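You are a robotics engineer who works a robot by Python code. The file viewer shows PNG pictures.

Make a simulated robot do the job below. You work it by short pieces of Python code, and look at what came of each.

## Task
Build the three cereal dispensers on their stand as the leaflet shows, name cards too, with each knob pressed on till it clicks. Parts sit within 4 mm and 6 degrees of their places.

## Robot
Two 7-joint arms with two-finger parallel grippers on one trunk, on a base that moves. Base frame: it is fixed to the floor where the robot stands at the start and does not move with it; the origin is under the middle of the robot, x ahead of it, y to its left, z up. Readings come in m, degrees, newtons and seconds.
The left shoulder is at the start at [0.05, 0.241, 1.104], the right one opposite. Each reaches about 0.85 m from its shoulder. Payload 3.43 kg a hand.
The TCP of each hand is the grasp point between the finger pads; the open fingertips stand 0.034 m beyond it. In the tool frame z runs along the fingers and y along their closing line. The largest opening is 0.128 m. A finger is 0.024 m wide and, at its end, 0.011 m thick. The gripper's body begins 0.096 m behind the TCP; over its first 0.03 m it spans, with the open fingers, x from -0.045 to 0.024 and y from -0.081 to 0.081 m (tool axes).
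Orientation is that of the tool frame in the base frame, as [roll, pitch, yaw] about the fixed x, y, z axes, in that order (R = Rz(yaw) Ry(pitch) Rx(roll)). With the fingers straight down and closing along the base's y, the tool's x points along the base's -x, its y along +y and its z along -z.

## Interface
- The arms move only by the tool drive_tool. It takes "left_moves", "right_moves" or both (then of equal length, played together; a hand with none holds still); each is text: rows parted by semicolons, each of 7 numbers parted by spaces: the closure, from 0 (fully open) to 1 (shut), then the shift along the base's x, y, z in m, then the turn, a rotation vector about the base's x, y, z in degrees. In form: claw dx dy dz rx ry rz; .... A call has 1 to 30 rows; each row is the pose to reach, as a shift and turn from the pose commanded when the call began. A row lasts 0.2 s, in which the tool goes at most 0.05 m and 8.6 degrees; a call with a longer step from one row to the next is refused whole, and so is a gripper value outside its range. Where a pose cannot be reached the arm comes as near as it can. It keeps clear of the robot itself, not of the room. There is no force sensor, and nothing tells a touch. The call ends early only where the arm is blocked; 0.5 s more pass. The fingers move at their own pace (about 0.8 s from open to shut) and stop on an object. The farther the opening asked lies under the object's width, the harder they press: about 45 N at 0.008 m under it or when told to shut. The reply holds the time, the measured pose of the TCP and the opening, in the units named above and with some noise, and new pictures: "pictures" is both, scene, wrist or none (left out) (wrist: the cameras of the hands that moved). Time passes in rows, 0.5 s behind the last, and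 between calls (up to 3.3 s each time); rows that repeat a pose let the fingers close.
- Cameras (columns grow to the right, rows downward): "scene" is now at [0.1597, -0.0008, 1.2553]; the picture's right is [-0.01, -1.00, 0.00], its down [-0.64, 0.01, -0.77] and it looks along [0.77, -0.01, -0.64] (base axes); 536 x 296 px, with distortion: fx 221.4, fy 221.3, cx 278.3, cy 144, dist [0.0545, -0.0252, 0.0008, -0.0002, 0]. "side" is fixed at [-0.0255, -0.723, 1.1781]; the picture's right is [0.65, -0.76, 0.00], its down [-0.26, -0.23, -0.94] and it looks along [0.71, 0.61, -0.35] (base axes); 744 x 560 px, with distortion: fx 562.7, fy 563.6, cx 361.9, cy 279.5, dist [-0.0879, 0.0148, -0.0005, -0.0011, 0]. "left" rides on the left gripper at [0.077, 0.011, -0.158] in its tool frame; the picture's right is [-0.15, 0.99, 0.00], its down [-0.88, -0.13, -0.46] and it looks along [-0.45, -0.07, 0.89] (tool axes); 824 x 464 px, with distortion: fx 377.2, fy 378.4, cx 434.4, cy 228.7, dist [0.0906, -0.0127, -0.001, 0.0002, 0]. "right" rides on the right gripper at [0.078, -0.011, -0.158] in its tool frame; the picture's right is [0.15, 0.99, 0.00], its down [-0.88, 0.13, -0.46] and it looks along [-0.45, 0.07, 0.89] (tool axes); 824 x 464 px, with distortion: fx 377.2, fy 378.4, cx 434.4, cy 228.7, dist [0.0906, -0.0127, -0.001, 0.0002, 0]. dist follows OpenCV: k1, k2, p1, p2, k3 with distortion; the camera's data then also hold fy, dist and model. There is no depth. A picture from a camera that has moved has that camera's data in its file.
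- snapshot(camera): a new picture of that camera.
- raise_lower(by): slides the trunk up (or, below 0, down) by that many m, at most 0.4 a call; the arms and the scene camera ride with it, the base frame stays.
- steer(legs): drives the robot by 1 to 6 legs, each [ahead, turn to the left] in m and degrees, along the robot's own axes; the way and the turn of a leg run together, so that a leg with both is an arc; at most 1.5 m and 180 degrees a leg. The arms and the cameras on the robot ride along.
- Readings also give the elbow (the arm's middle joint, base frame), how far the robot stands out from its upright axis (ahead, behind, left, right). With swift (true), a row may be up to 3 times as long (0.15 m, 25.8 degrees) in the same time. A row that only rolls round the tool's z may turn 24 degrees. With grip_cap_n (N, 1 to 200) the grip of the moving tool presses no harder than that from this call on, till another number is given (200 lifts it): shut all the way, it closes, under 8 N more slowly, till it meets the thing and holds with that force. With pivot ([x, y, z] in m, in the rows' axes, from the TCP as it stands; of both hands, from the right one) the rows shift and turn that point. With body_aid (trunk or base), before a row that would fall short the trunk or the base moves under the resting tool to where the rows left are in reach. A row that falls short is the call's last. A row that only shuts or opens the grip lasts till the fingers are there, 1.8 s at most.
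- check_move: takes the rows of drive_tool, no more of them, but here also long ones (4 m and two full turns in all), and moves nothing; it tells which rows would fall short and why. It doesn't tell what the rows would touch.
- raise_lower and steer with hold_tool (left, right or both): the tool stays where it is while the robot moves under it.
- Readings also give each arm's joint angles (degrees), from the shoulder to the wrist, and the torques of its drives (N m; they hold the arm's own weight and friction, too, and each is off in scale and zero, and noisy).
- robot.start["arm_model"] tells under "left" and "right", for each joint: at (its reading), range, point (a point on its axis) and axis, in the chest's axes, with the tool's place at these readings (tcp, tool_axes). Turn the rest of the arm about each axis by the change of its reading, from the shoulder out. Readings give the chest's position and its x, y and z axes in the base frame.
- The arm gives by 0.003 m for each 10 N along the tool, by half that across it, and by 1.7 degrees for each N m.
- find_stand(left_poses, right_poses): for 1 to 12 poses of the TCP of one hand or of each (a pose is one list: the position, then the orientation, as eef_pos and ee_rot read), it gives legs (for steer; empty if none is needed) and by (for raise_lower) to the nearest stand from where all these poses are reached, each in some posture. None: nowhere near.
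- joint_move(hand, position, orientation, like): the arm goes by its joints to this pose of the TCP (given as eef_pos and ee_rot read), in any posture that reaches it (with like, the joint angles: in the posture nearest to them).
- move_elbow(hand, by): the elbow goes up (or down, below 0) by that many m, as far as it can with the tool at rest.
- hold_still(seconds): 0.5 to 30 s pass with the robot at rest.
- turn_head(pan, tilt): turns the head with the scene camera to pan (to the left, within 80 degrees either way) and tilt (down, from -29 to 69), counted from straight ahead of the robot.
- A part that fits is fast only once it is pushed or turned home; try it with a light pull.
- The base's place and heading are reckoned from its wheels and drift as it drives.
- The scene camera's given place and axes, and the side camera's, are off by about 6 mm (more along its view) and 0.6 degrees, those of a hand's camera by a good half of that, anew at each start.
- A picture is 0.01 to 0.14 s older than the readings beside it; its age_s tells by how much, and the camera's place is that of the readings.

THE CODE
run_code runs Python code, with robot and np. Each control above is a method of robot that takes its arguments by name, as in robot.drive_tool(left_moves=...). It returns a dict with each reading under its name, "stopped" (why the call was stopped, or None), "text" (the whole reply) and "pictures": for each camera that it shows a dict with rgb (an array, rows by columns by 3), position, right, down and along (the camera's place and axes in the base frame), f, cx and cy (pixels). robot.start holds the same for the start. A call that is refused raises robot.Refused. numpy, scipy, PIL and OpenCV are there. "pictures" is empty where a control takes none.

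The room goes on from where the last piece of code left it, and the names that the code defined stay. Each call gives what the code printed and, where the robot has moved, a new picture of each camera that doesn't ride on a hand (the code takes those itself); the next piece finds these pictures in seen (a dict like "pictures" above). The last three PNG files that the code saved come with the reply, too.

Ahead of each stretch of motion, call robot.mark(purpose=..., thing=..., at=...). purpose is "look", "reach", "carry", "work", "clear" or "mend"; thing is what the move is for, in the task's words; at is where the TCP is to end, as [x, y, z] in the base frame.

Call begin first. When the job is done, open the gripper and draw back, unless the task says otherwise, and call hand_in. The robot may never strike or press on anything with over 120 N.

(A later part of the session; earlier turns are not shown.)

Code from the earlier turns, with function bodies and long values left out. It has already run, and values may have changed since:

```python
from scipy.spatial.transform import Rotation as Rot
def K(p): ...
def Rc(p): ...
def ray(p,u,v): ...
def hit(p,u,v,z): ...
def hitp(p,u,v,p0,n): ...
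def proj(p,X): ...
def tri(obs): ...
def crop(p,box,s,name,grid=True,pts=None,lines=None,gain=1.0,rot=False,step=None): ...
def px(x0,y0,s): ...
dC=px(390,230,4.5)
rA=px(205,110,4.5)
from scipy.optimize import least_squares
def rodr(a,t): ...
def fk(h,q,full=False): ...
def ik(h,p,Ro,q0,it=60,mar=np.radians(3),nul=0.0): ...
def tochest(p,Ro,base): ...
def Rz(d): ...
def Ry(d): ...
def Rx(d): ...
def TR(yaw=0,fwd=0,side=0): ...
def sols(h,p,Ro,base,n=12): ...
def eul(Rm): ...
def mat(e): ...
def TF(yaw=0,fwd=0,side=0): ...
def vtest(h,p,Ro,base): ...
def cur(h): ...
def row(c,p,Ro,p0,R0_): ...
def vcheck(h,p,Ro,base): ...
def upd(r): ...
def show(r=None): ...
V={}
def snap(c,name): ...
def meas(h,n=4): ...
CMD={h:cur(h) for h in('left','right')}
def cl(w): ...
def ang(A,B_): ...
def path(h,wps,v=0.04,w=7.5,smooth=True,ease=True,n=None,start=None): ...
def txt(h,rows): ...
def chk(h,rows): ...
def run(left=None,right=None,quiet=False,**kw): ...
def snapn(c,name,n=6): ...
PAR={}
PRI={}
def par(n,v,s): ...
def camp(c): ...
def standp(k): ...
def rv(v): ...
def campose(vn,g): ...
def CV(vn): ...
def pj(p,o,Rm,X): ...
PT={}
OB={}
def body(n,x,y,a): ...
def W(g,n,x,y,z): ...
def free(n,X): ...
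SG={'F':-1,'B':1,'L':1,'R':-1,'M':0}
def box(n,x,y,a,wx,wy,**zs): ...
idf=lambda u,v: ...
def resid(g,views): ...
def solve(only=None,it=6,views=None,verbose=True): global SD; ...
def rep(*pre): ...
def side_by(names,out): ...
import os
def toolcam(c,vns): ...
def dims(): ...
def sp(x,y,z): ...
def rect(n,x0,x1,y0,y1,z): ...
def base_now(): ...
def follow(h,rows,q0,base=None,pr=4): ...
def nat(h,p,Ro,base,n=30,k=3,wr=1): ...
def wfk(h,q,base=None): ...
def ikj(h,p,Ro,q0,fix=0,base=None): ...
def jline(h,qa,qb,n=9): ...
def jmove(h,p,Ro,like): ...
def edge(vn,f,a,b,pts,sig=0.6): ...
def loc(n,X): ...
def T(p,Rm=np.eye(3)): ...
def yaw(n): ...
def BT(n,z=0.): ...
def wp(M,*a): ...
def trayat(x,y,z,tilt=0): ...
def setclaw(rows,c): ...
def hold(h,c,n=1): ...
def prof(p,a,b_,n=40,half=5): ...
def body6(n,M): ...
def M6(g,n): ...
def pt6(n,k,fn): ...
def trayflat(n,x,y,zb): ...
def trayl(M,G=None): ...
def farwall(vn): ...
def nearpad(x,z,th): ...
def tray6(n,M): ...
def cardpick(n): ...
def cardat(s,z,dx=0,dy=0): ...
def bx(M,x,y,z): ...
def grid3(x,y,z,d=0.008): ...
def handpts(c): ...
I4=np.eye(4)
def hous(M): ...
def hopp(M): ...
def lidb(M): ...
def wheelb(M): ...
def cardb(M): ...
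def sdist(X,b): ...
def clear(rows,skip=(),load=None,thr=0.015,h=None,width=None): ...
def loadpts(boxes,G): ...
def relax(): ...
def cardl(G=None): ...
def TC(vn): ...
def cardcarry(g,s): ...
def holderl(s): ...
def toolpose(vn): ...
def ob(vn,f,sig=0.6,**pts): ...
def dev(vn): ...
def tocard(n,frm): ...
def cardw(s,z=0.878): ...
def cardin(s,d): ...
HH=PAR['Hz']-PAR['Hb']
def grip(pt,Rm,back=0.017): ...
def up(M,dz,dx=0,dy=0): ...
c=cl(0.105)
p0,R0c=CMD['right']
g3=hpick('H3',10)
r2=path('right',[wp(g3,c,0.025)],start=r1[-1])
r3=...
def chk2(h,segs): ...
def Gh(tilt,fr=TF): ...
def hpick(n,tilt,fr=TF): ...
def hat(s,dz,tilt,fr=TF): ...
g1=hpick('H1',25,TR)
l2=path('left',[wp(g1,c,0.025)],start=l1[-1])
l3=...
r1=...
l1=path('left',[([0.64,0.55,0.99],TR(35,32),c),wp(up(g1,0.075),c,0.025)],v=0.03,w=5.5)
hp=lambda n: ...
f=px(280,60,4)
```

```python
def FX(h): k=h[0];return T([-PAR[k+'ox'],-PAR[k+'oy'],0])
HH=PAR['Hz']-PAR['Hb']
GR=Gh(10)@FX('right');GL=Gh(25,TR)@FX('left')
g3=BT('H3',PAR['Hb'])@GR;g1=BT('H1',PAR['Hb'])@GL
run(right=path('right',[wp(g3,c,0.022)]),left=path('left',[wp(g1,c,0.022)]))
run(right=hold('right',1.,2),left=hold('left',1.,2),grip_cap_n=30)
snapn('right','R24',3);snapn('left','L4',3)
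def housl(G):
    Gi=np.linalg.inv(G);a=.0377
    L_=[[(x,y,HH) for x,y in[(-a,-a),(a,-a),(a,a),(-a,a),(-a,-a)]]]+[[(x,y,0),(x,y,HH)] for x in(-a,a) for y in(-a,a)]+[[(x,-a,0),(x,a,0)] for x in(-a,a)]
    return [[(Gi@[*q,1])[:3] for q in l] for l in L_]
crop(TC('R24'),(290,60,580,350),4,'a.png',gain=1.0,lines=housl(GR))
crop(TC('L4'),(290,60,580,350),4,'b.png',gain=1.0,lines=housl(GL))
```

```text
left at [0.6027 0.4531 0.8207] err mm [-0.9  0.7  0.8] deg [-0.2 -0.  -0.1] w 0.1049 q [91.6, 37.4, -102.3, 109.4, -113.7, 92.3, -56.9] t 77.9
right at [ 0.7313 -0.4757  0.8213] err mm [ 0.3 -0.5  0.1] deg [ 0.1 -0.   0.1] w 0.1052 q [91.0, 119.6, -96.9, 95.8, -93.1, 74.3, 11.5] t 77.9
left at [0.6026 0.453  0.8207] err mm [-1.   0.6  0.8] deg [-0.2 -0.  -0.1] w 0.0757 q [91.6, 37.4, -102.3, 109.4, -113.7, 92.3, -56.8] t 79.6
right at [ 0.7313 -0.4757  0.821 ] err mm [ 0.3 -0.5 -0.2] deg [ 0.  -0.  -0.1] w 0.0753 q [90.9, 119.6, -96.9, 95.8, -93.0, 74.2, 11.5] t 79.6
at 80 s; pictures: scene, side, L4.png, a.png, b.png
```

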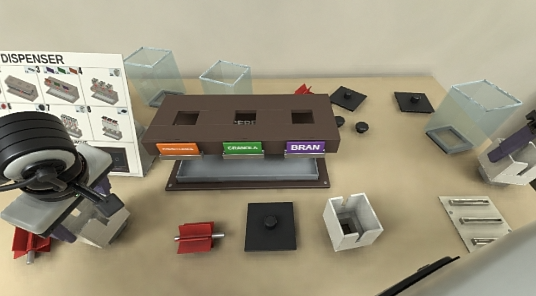

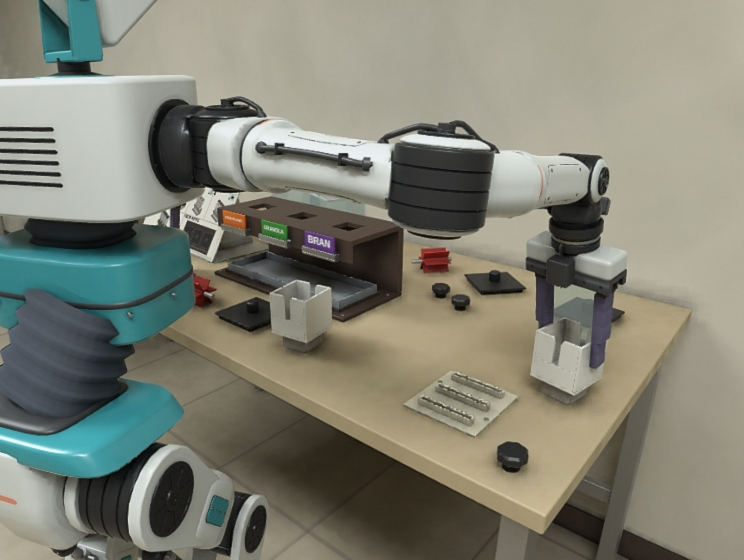

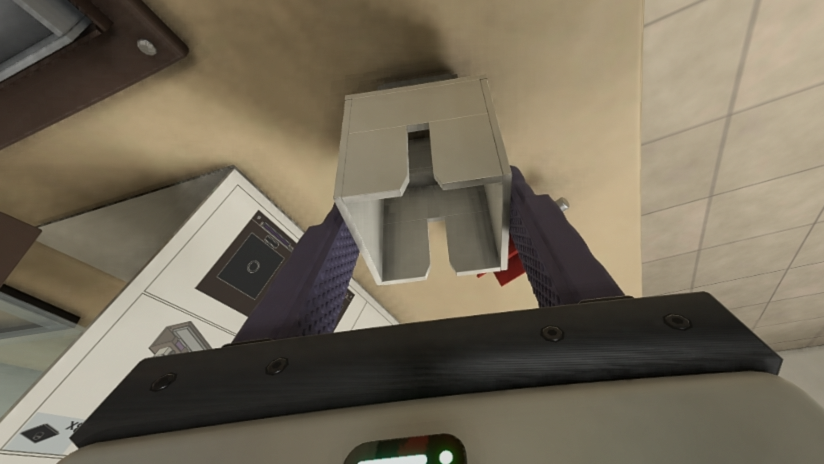

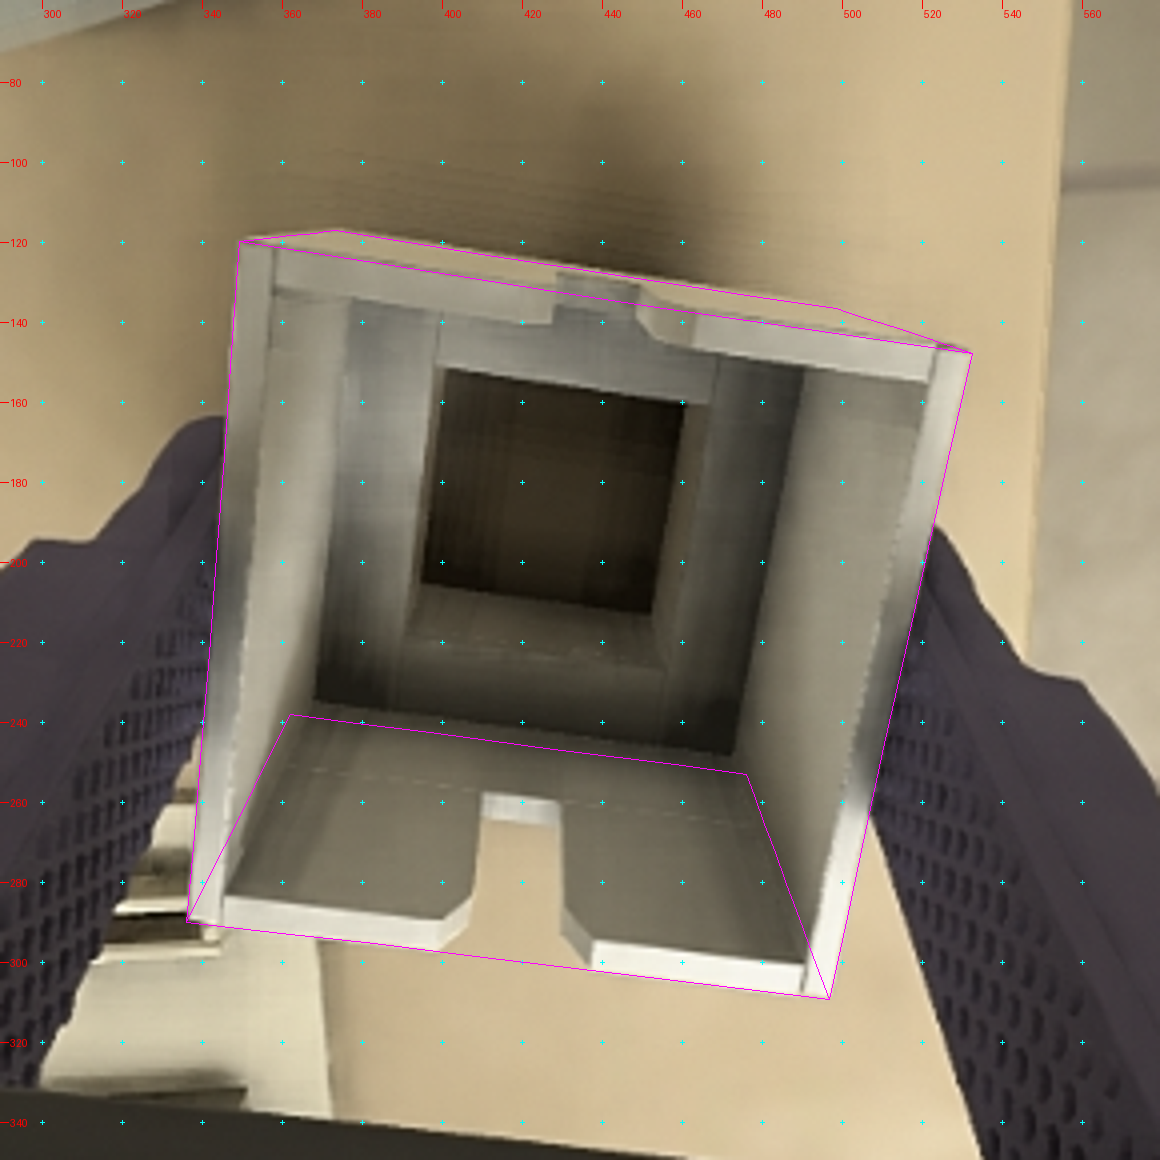

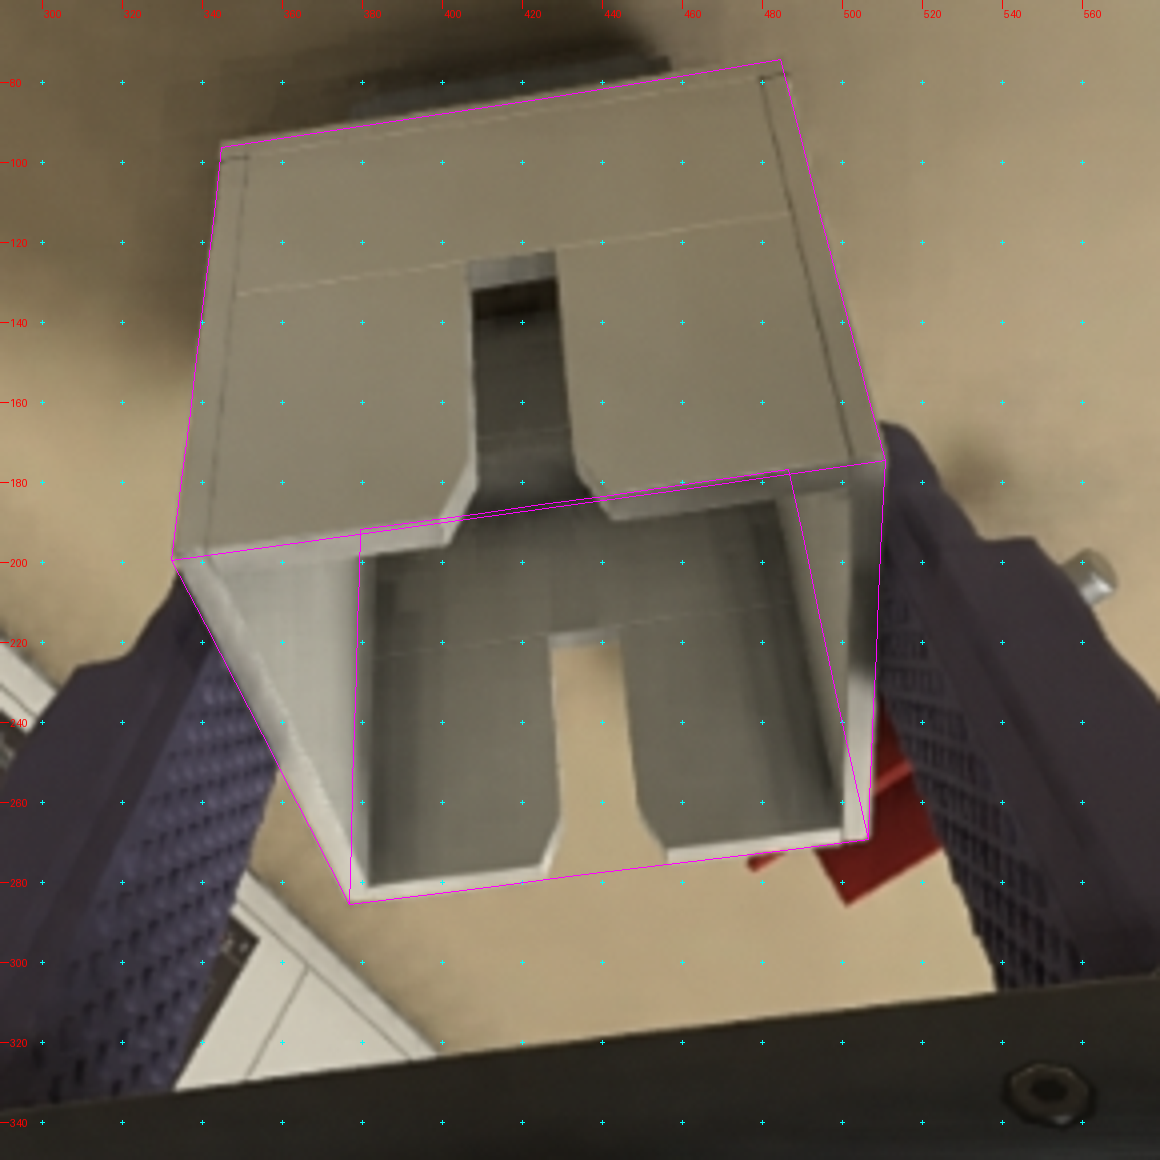

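```python
def inobj(vn,G,uv,p0,n):
    Gi=np.linalg.inv(G);X=hitp(TC(vn),*uv,(Gi@[*p0,1])[:3],Gi[:3,:3]@n);return (G@[*X,1])[:3]
f=px(290,60,4)
print('front slot',inobj('L4',GL,f(467,263),(-.0377,0,0),(1,0,0)),inobj('L4',GL,f(556,250),(-.0377,0,0),(1,0,0)))
print('back slot',inobj('L4',GL,f(548,635),(.0337,0,0),(1,0,0)),inobj('L4',GL,f(620,626),(.0337,0,0),(1,0,0)))
print('R slot',inobj('R24',GR,f(482,792),(-.0337,0,0),(1,0,0)),inobj('R24',GR,f(560,802),(-.0337,0,0),(1,0,0)))
print('spout',[inobj('L4',GL,f(*q),(0,0,-0.031),(0,0,1)) for q in[(352,100),(668,50)]])
print('throat',[inobj('R24',GR,f(*q),(0,0,0.003),(0,0,1)) for q in[(435,366),(712,405)]])
def slot(s,dz=0): return BT('st')@T([0,SG[s]*PAR['pitch'],PAR['zs']+dz])
r3=path('right',[wp(up(g3,0.03),1,0.02),wp(up(g3,0.14,0,0.03),1),wp(up(slot('R',0.075)@GR,0,-0.02,-0.13),1),wp(slot('R',0.058)@GR,1,0.03),wp(slot('R',0.039)@GR,1,0.015)])
l3=path('left',[wp(up(g1,0.03),1,0.02),(up(g1,0.16,0.02,-0.02)[:3,3],TR(52,25),1),wp(up(slot('L',0.075)@GL,0,-0.06,0.03),1),wp(slot('L',0.058)@GL,1,0.03),wp(slot('L',0.039)@GL,1,0.015)])
print(len(r3),len(l3))
N=max(len(r3),len(l3));r3+=[r3[-1]]*(N-len(r3));l3+=[l3[-1]]*(N-len(l3))
t_=robot.check_move(right_moves=txt('right',r3),left_moves=txt('left',l3))['text'];print(t_)
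clear(r3,skip=['H3','table'],load=loadpts(hous(I4),GR),width=0.0755,thr=0.025);clear(l3,skip=['H1','table'],load=loadpts(hous(I4),GL),width=0.0755,thr=0.025)
```

```text
front slot [-0.0377 -0.005   0.032 ] [-0.0377  0.0059  0.0321]
back slot [ 0.0337 -0.0055  0.0326] [0.0337 0.006  0.0328]
R slot [-0.0337  0.0057  0.0332] [-0.0337 -0.0055  0.0332]
spout [array([-0.0232, -0.0242, -0.031 ]), array([-0.0232,  0.0248, -0.031 ])]
throat [array([0.021 , 0.0209, 0.003 ]), array([ 0.0214, -0.0212,  0.003 ])]
20 17
every row is in reach
clear: load-stand 9.5@19.0
clear: load-stand 9.5@16.0
at 80 s; pictures: scene, side
```

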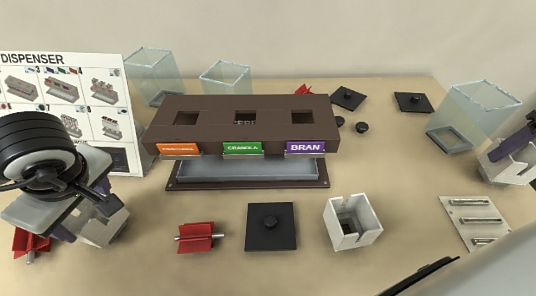

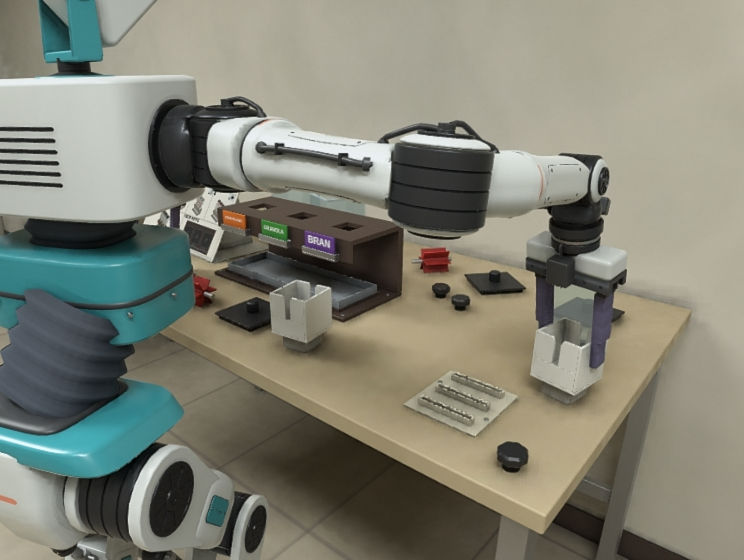

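```python
robot.mark(purpose='carry',thing='dispenser housings',at=list(map(float,(slot('R')@GR)[:3,3])))
run(right=r3,left=l3)
snapn('right','R25',4);snapn('left','L5',4);snapn('side','D11',3)
sp_=[PT[k](PAR) for k in PT if k.startswith(('hole','st_','screw','fas','cL_F','cM_F','cR_F'))]
crop(CV('R25'),(0,0,824,400),1.9,'a.png',gain=1.3,pts=sp_)
crop(CV('L5'),(0,0,824,400),1.9,'b.png',gain=1.3,pts=sp_)
crop(CV('D11'),(210,130,420,270),7,'c.png',gain=1.2,grid=False)
```

```text
left at [0.7917 0.2977 0.9914] err mm [-1.3  0.1  2.5] deg [-0.2 -0.2 -0. ] w 0.0757 q [101.8, 13.6, -86.6, 76.0, -96.0, 79.0, -140.4] t 84.1
right at [0.7983 0.0277 0.9905] err mm [ 0.  -0.7  0.3] deg [-0.1 -0.1  0. ] w 0.0753 q [104.3, 48.6, -84.6, 101.3, -87.3, 101.7, 76.7] t 84.1
at 84 s; pictures: scene, side, a.png, b.png, c.png
```

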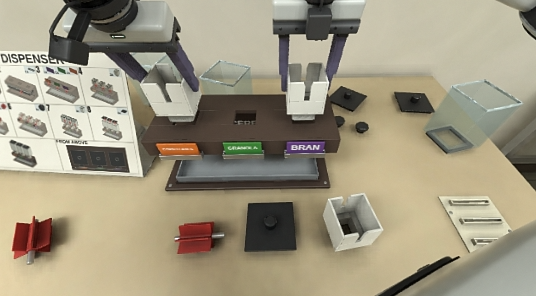

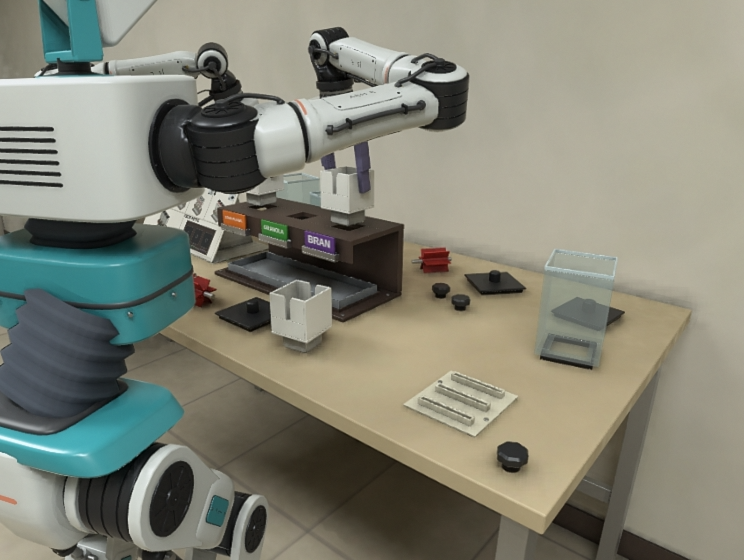

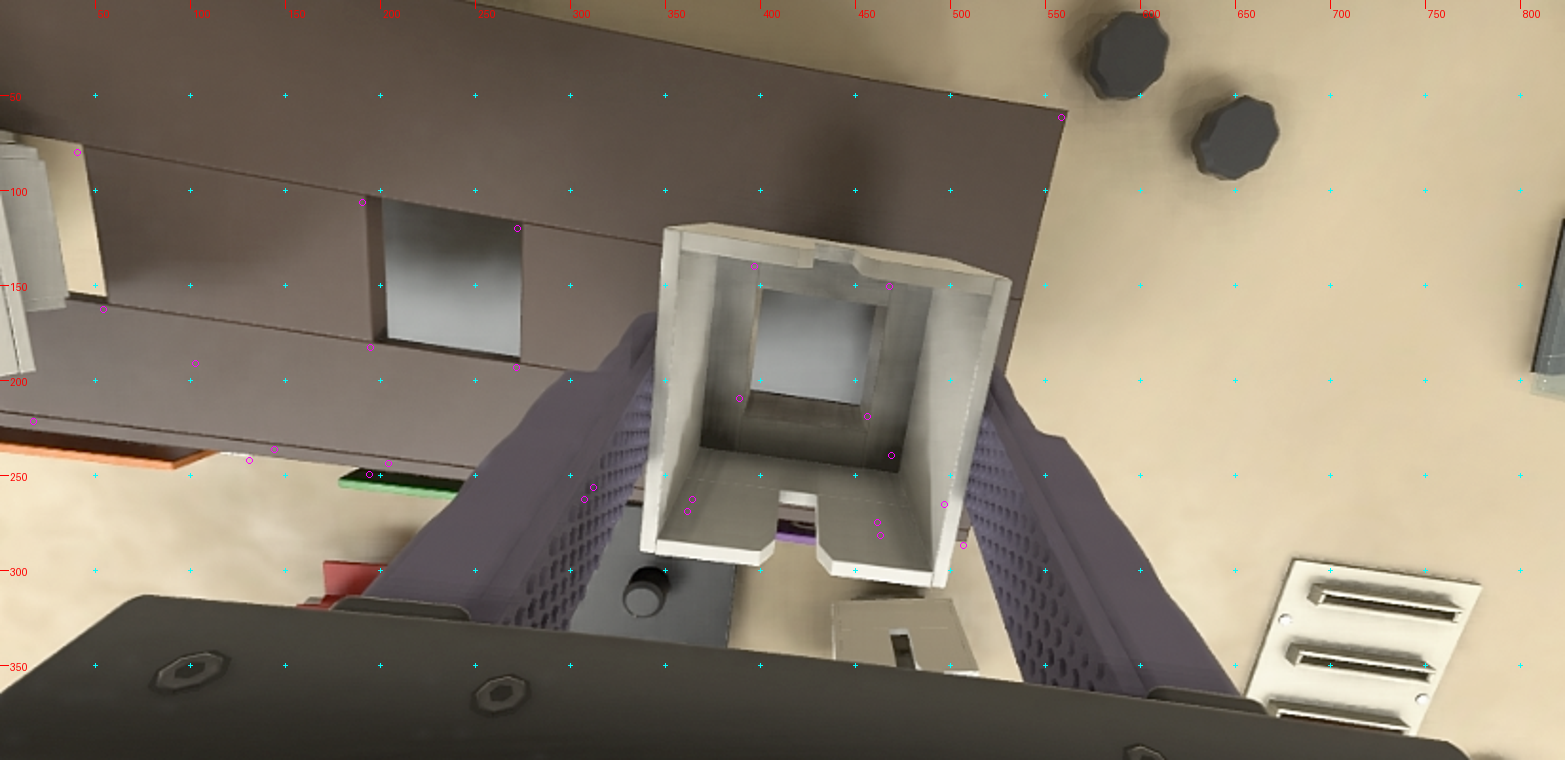

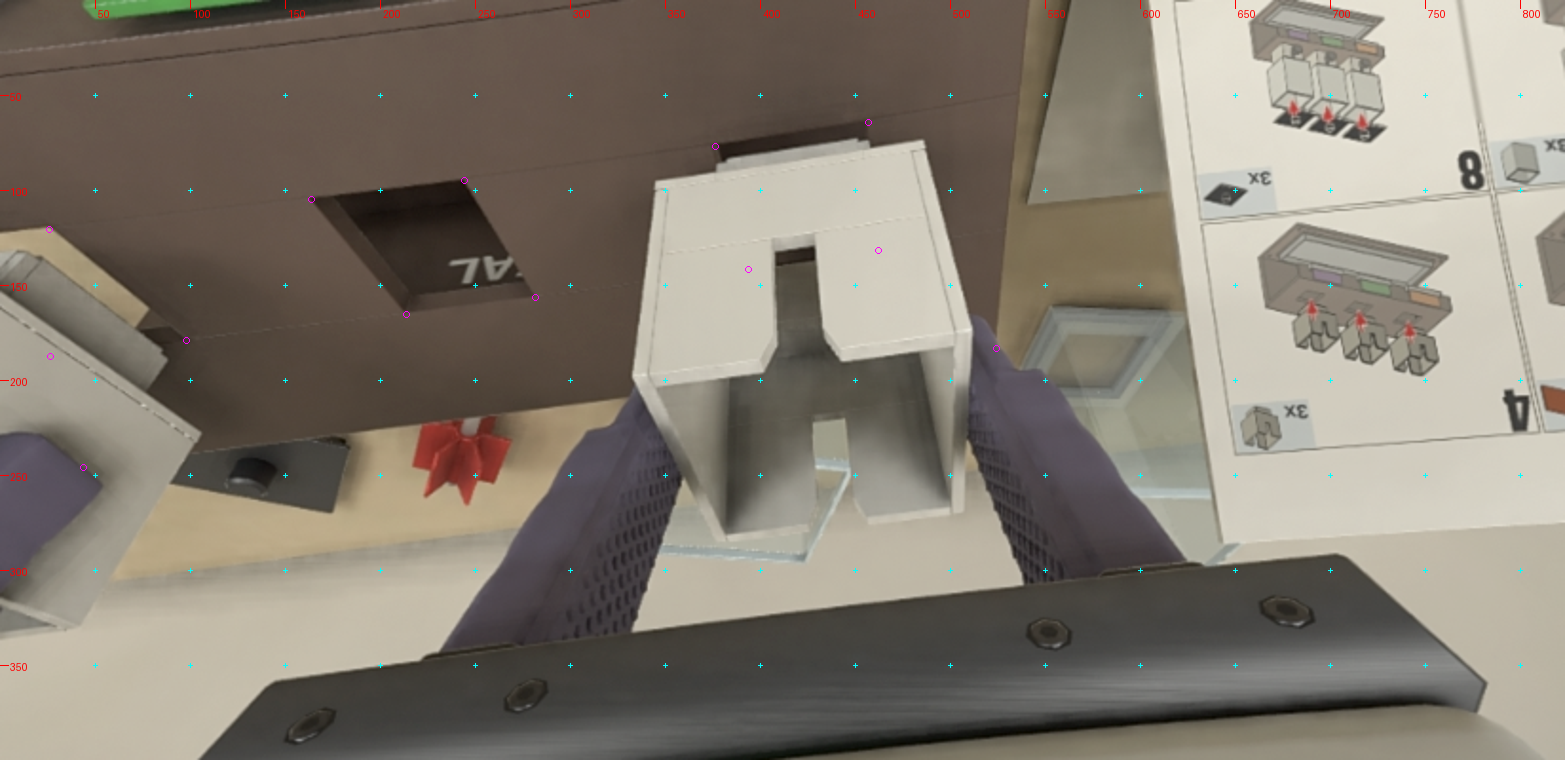

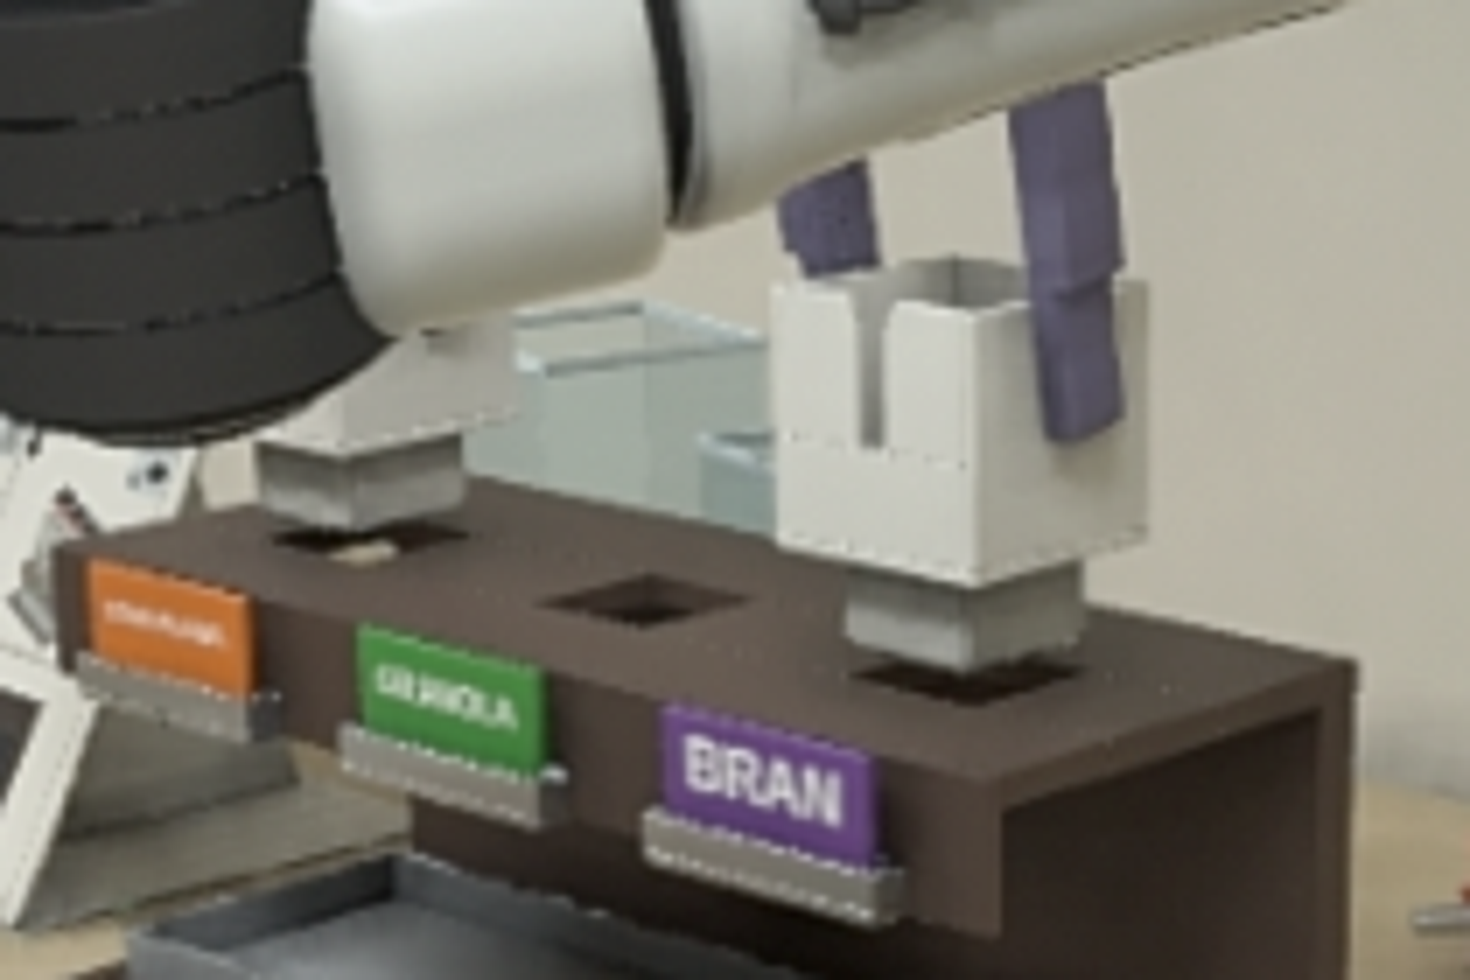

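```python
crop(CV('R25'),(20,60,300,210),5.5,'a.png',gain=1.6)
crop(CV('R25'),(330,40,590,330),4.5,'b.png',gain=1.1,lines=[[toolpose('R25')[:3,:3]@q+toolpose('R25')[:3,3] for q in l] for l in housl(GR)])
crop(CV('L5'),(150,40,530,300),4,'c.png',gain=1.4,lines=[[toolpose('L5')[:3,:3]@q+toolpose('L5')[:3,3] for q in l] for l in housl(GL)])
```

```text
at 84 s; pictures: a.png, b.png, c.png
```

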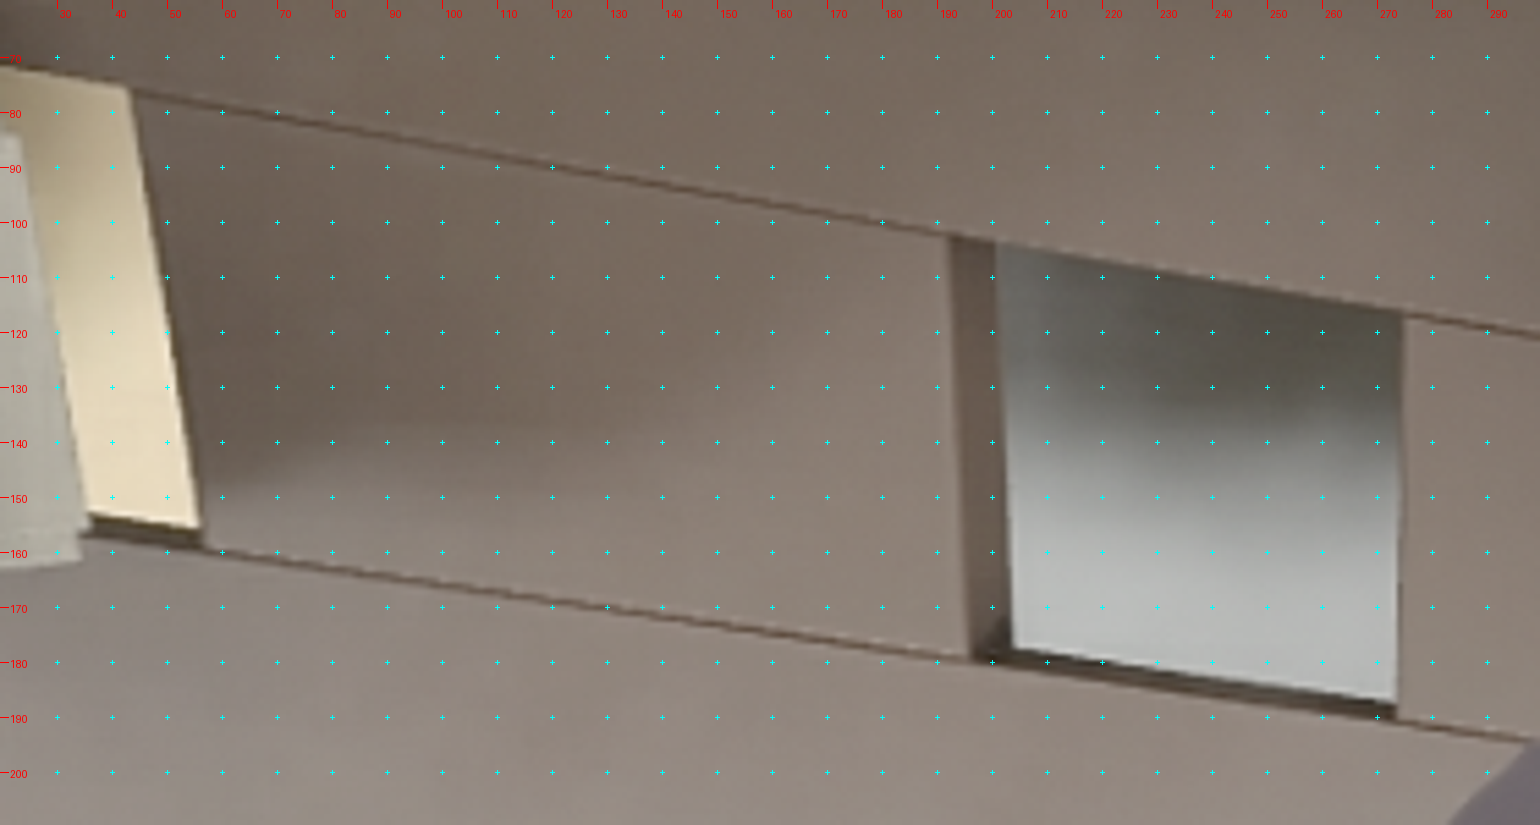

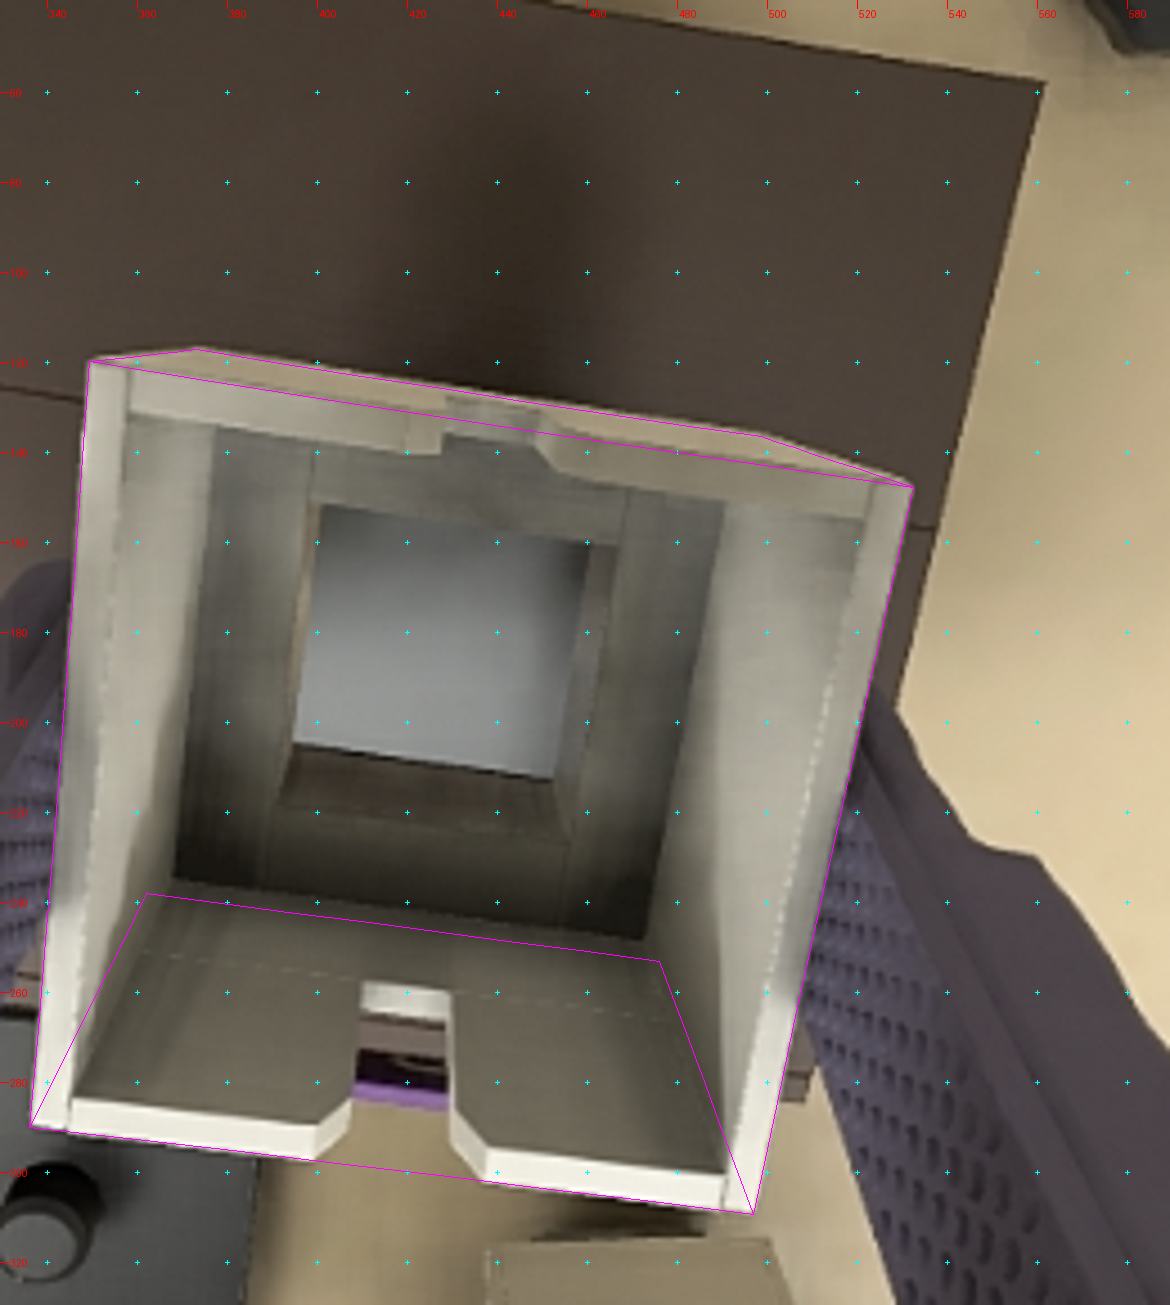

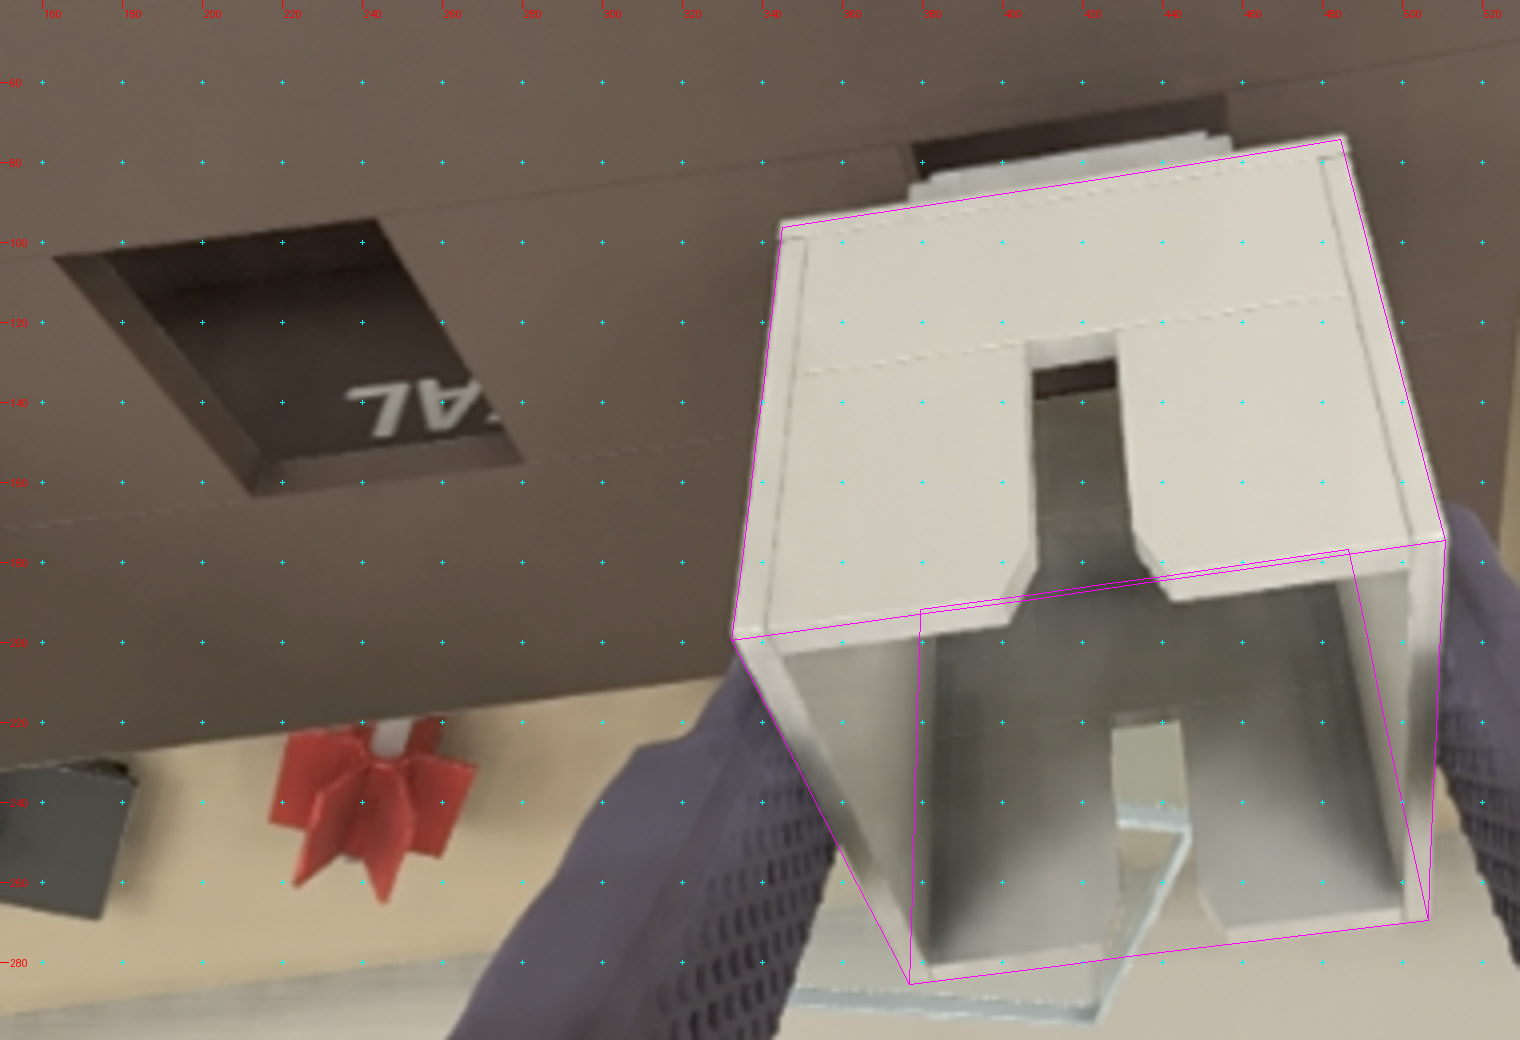

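```python
def ob(vn,f,sig=0.6,**pts):
    if V[vn]['cam']!='side':
        for i in range(3): par(f'{vn}.t{i}',0,0.0011);par(f'{vn}.r{i}',0,0.0018)
    for k,q in pts.items():
        assert k in PT,k
        OB.setdefault(vn,{})[k]=(*f(*q[:2]),sig*(q[2] if len(q)>2 else 1))
for n in PRI:
    if n.split('.')[0] in V and n[0] in'LR' and '.t' in n: PRI[n]=(0,0.0011)
ob('R25',px(20,60,5.5),0.5,holeL_BR=(129,91),holeL_FR=(205,548),holeM_BL=(946,233),holeM_BR=(1405,313),holeM_FR=(1396,721),holeM_FL=(970,662))
ob('R25',px(330,40,4.5),0.5,st_topBR=(1046,83),st_topFR=(805,1104))
ob('R25',px(0,0,1.9),rack_BL=(1293,559,2),rscrew=(1421,699,2))
ob('L5',px(150,40,4),0.5,holeM_FR=(50,257),holeM_FL=(377,217),holeM_BR=(252,497),holeM_BL=(527,463),holeL_FR=(897,145),holeL_FL=(1225,92),hop2_BR=(1100,1023,3))
ob('L5',px(0,0,1.9),holeR_FL=(48,228,2),holeR_BL=(186,337,2))
solve(verbose=False);print([np.abs(resid(PAR,[v])).max().round(1) for v in('R25','L5')]);rep('left','right','st','rox','roy','lox','loy')
def inhand(vn,G0,f,pts,st=0.003,sr=0.01):
    """pts: (xyz in the part's frame, pixel). Returns the tool's pose in the part's frame."""
    cam=TC(vn);X=np.array([p for p,_ in pts],float);uv=np.array([f(*q) for _,q in pts])
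    def mk(x): return T(x[:3],rv(x[3:]))@G0
    def r(x):
        Gi=np.linalg.inv(mk(x));return np.r_[((proj(cam,X@Gi[:3,:3].T+Gi[:3,3])-uv)/0.5).ravel(),x[:3]/st,x[3:]/sr]
    s=least_squares(r,np.zeros(6));print('in hand: shift mm',(-s.x[:3]*1e3).round(1),'deg',np.degrees(-s.x[3:]).round(2),'max px',np.abs(s.fun[:-6]).max().round(1)/2);return mk(s.x)
a=.0377;HH=PAR['Hz']-PAR['Hb']
GL2=inhand('L5',GL,px(150,40,4),[((-a,-a,0),(778,221)),((-a,a,0),(1346,133)),((-a,-a,HH),(731,638)),((-a,a,HH),(1448,538)),((a,-a,HH),(909,985)),((a,a,HH),(1430,920))])
GR2=inhand('R25',GR,px(330,40,4.5),[((a,a,HH),(89,359)),((a,-a,HH),(914,485)),((-a,-a,HH),(754,1213)),((-a,a,HH),(30,1126)),((a,a,0),(197,347)),((a,-a,0),(763,435))])
def offs(vn,G,target,pt=(0,0,0)):
    M=np.linalg.inv(target)@toolpose(vn)@np.linalg.inv(G);print(vn,'part point in target frame mm',((M@[*pt,1])[:3]*1e3).round(1),'deg',np.degrees(Rot.from_matrix(M[:3,:3]).as_rotvec()).round(2))
def corr(vn,G,goal):
    """commanded tool pose that brings the part to goal, allowing for the error seen in view vn"""
    h=V[vn]['cam'];Mt=toolpose(vn);Mg=goal@G;dR=Mg[:3,:3]@Mt[:3,:3].T
    return T(CMD[h][0]+Mg[:3,3]-Mt[:3,3],dR@CMD[h][1])
dev('R25');dev('L5');offs('R25',GR2,slot('R'),(0,0,-0.03));offs('L5',GL2,slot('L'),(0,0,-0.03))
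```

```text
[np.float64(1.8), np.float64(60.6)]
left .t0=1.08(0.68) .r0=-0.26(0.09) .t1=-0.31(0.80) .r1=0.41(0.07) .t2=-7.97(1.02) .r2=0.06(0.06)
right .t0=2.94(0.41) .r0=0.12(0.06) .t1=-1.37(0.57) .r1=-0.02(0.05) .t2=6.66(0.99) .r2=-0.08(0.06)
st .x=801.10(0.43) .y=162.26(0.39) .a=0.24(0.06)
rox =-0.02(0.49)
roy =0.80(0.36)
lox =-0.14(0.69)
loy =-0.04(0.61)
in hand: shift mm [-1.   0.2  0.7] deg [ 0.04  0.17 -0.05] max px 0.6
in hand: shift mm [ 0.1  0.1 -0. ] deg [-0.04 -0.08  0.03] max px 0.15
true - commanded mm [-0.2  1.   0.9] deg [0.03 0.03 0.03]
true - commanded mm [-1.4  0.5  0.1] deg [-0.16 -0.13  0.08]
R25 part point in target frame mm [-0.4  1.4 10.2] deg [-0.01 -0.05  0.07]
L5 part point in target frame mm [-2.6  0.8 10. ] deg [-0.12  0.04  0.04]
at 84 s; pictures: none, as the robot has not moved
```

```python
del OB['L5']['hop2_BR'];solve(verbose=False,it=3)
offs('R25',GR2,slot('R'),(0,0,-0.03));offs('L5',GL2,slot('L'),(0,0,-0.03))
def insert(h,vn,G,s): return path(h,[wp(corr(vn,G,slot(s,0.034)),1,0.003),wp(corr(vn,G,slot(s,0.024)),1,0.005),wp(corr(vn,G,slot(s,-0.001)),1,0.008)],ease=False)
ri=insert('right','R25',GR2,'R');li=insert('left','L5',GL2,'L');print(len(ri),len(li))
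run(right=ri,left=li)
snapn('right','R26',3);snapn('left','L6',3);snapn('side','D12',3)
def housw(s):
    M=slot(s);return [[(M@[*q,1])[:3] for q in l] for l in housl(I4)]
crop(CV('D12'),(210,130,420,270),7,'a.png',gain=1.2,grid=False,lines=housw('R')[:4]+housw('L')[:4])
crop(TC('R26'),(290,60,580,350),2.6,'t/1.png',lines=housl(GR2),grid=False);crop(TC('L6'),(290,40,580,330),2.6,'t/2.png',lines=housl(GL2),grid=False)
side_by(['t/1.png','t/2.png'],'b.png');os.remove('t/1.png');os.remove('t/2.png')
```

```text
R25 part point in target frame mm [-0.4  1.4 10.2] deg [-0.01 -0.05  0.07]
L5 part point in target frame mm [-2.6  0.8 10.1] deg [-0.12  0.03  0.05]
8 8
left at [0.7953 0.2962 0.9501] err mm [-0.3 -0.4  2.3] deg [-0.2 -0.2  0.1] w 0.0757 q [98.4, 13.8, -88.8, 77.6, -99.0, 75.6, -138.8] t 86.0
right at [0.7979 0.0262 0.9512] err mm [-0.9 -0.8  2.2] deg [-0.1 -0.1  0.1] w 0.0753 q [100.2, 50.1, -86.1, 104.0, -90.7, 97.6, 77.7] t 86.0
at 86 s; pictures: scene, side, D12.png, a.png, b.png
```

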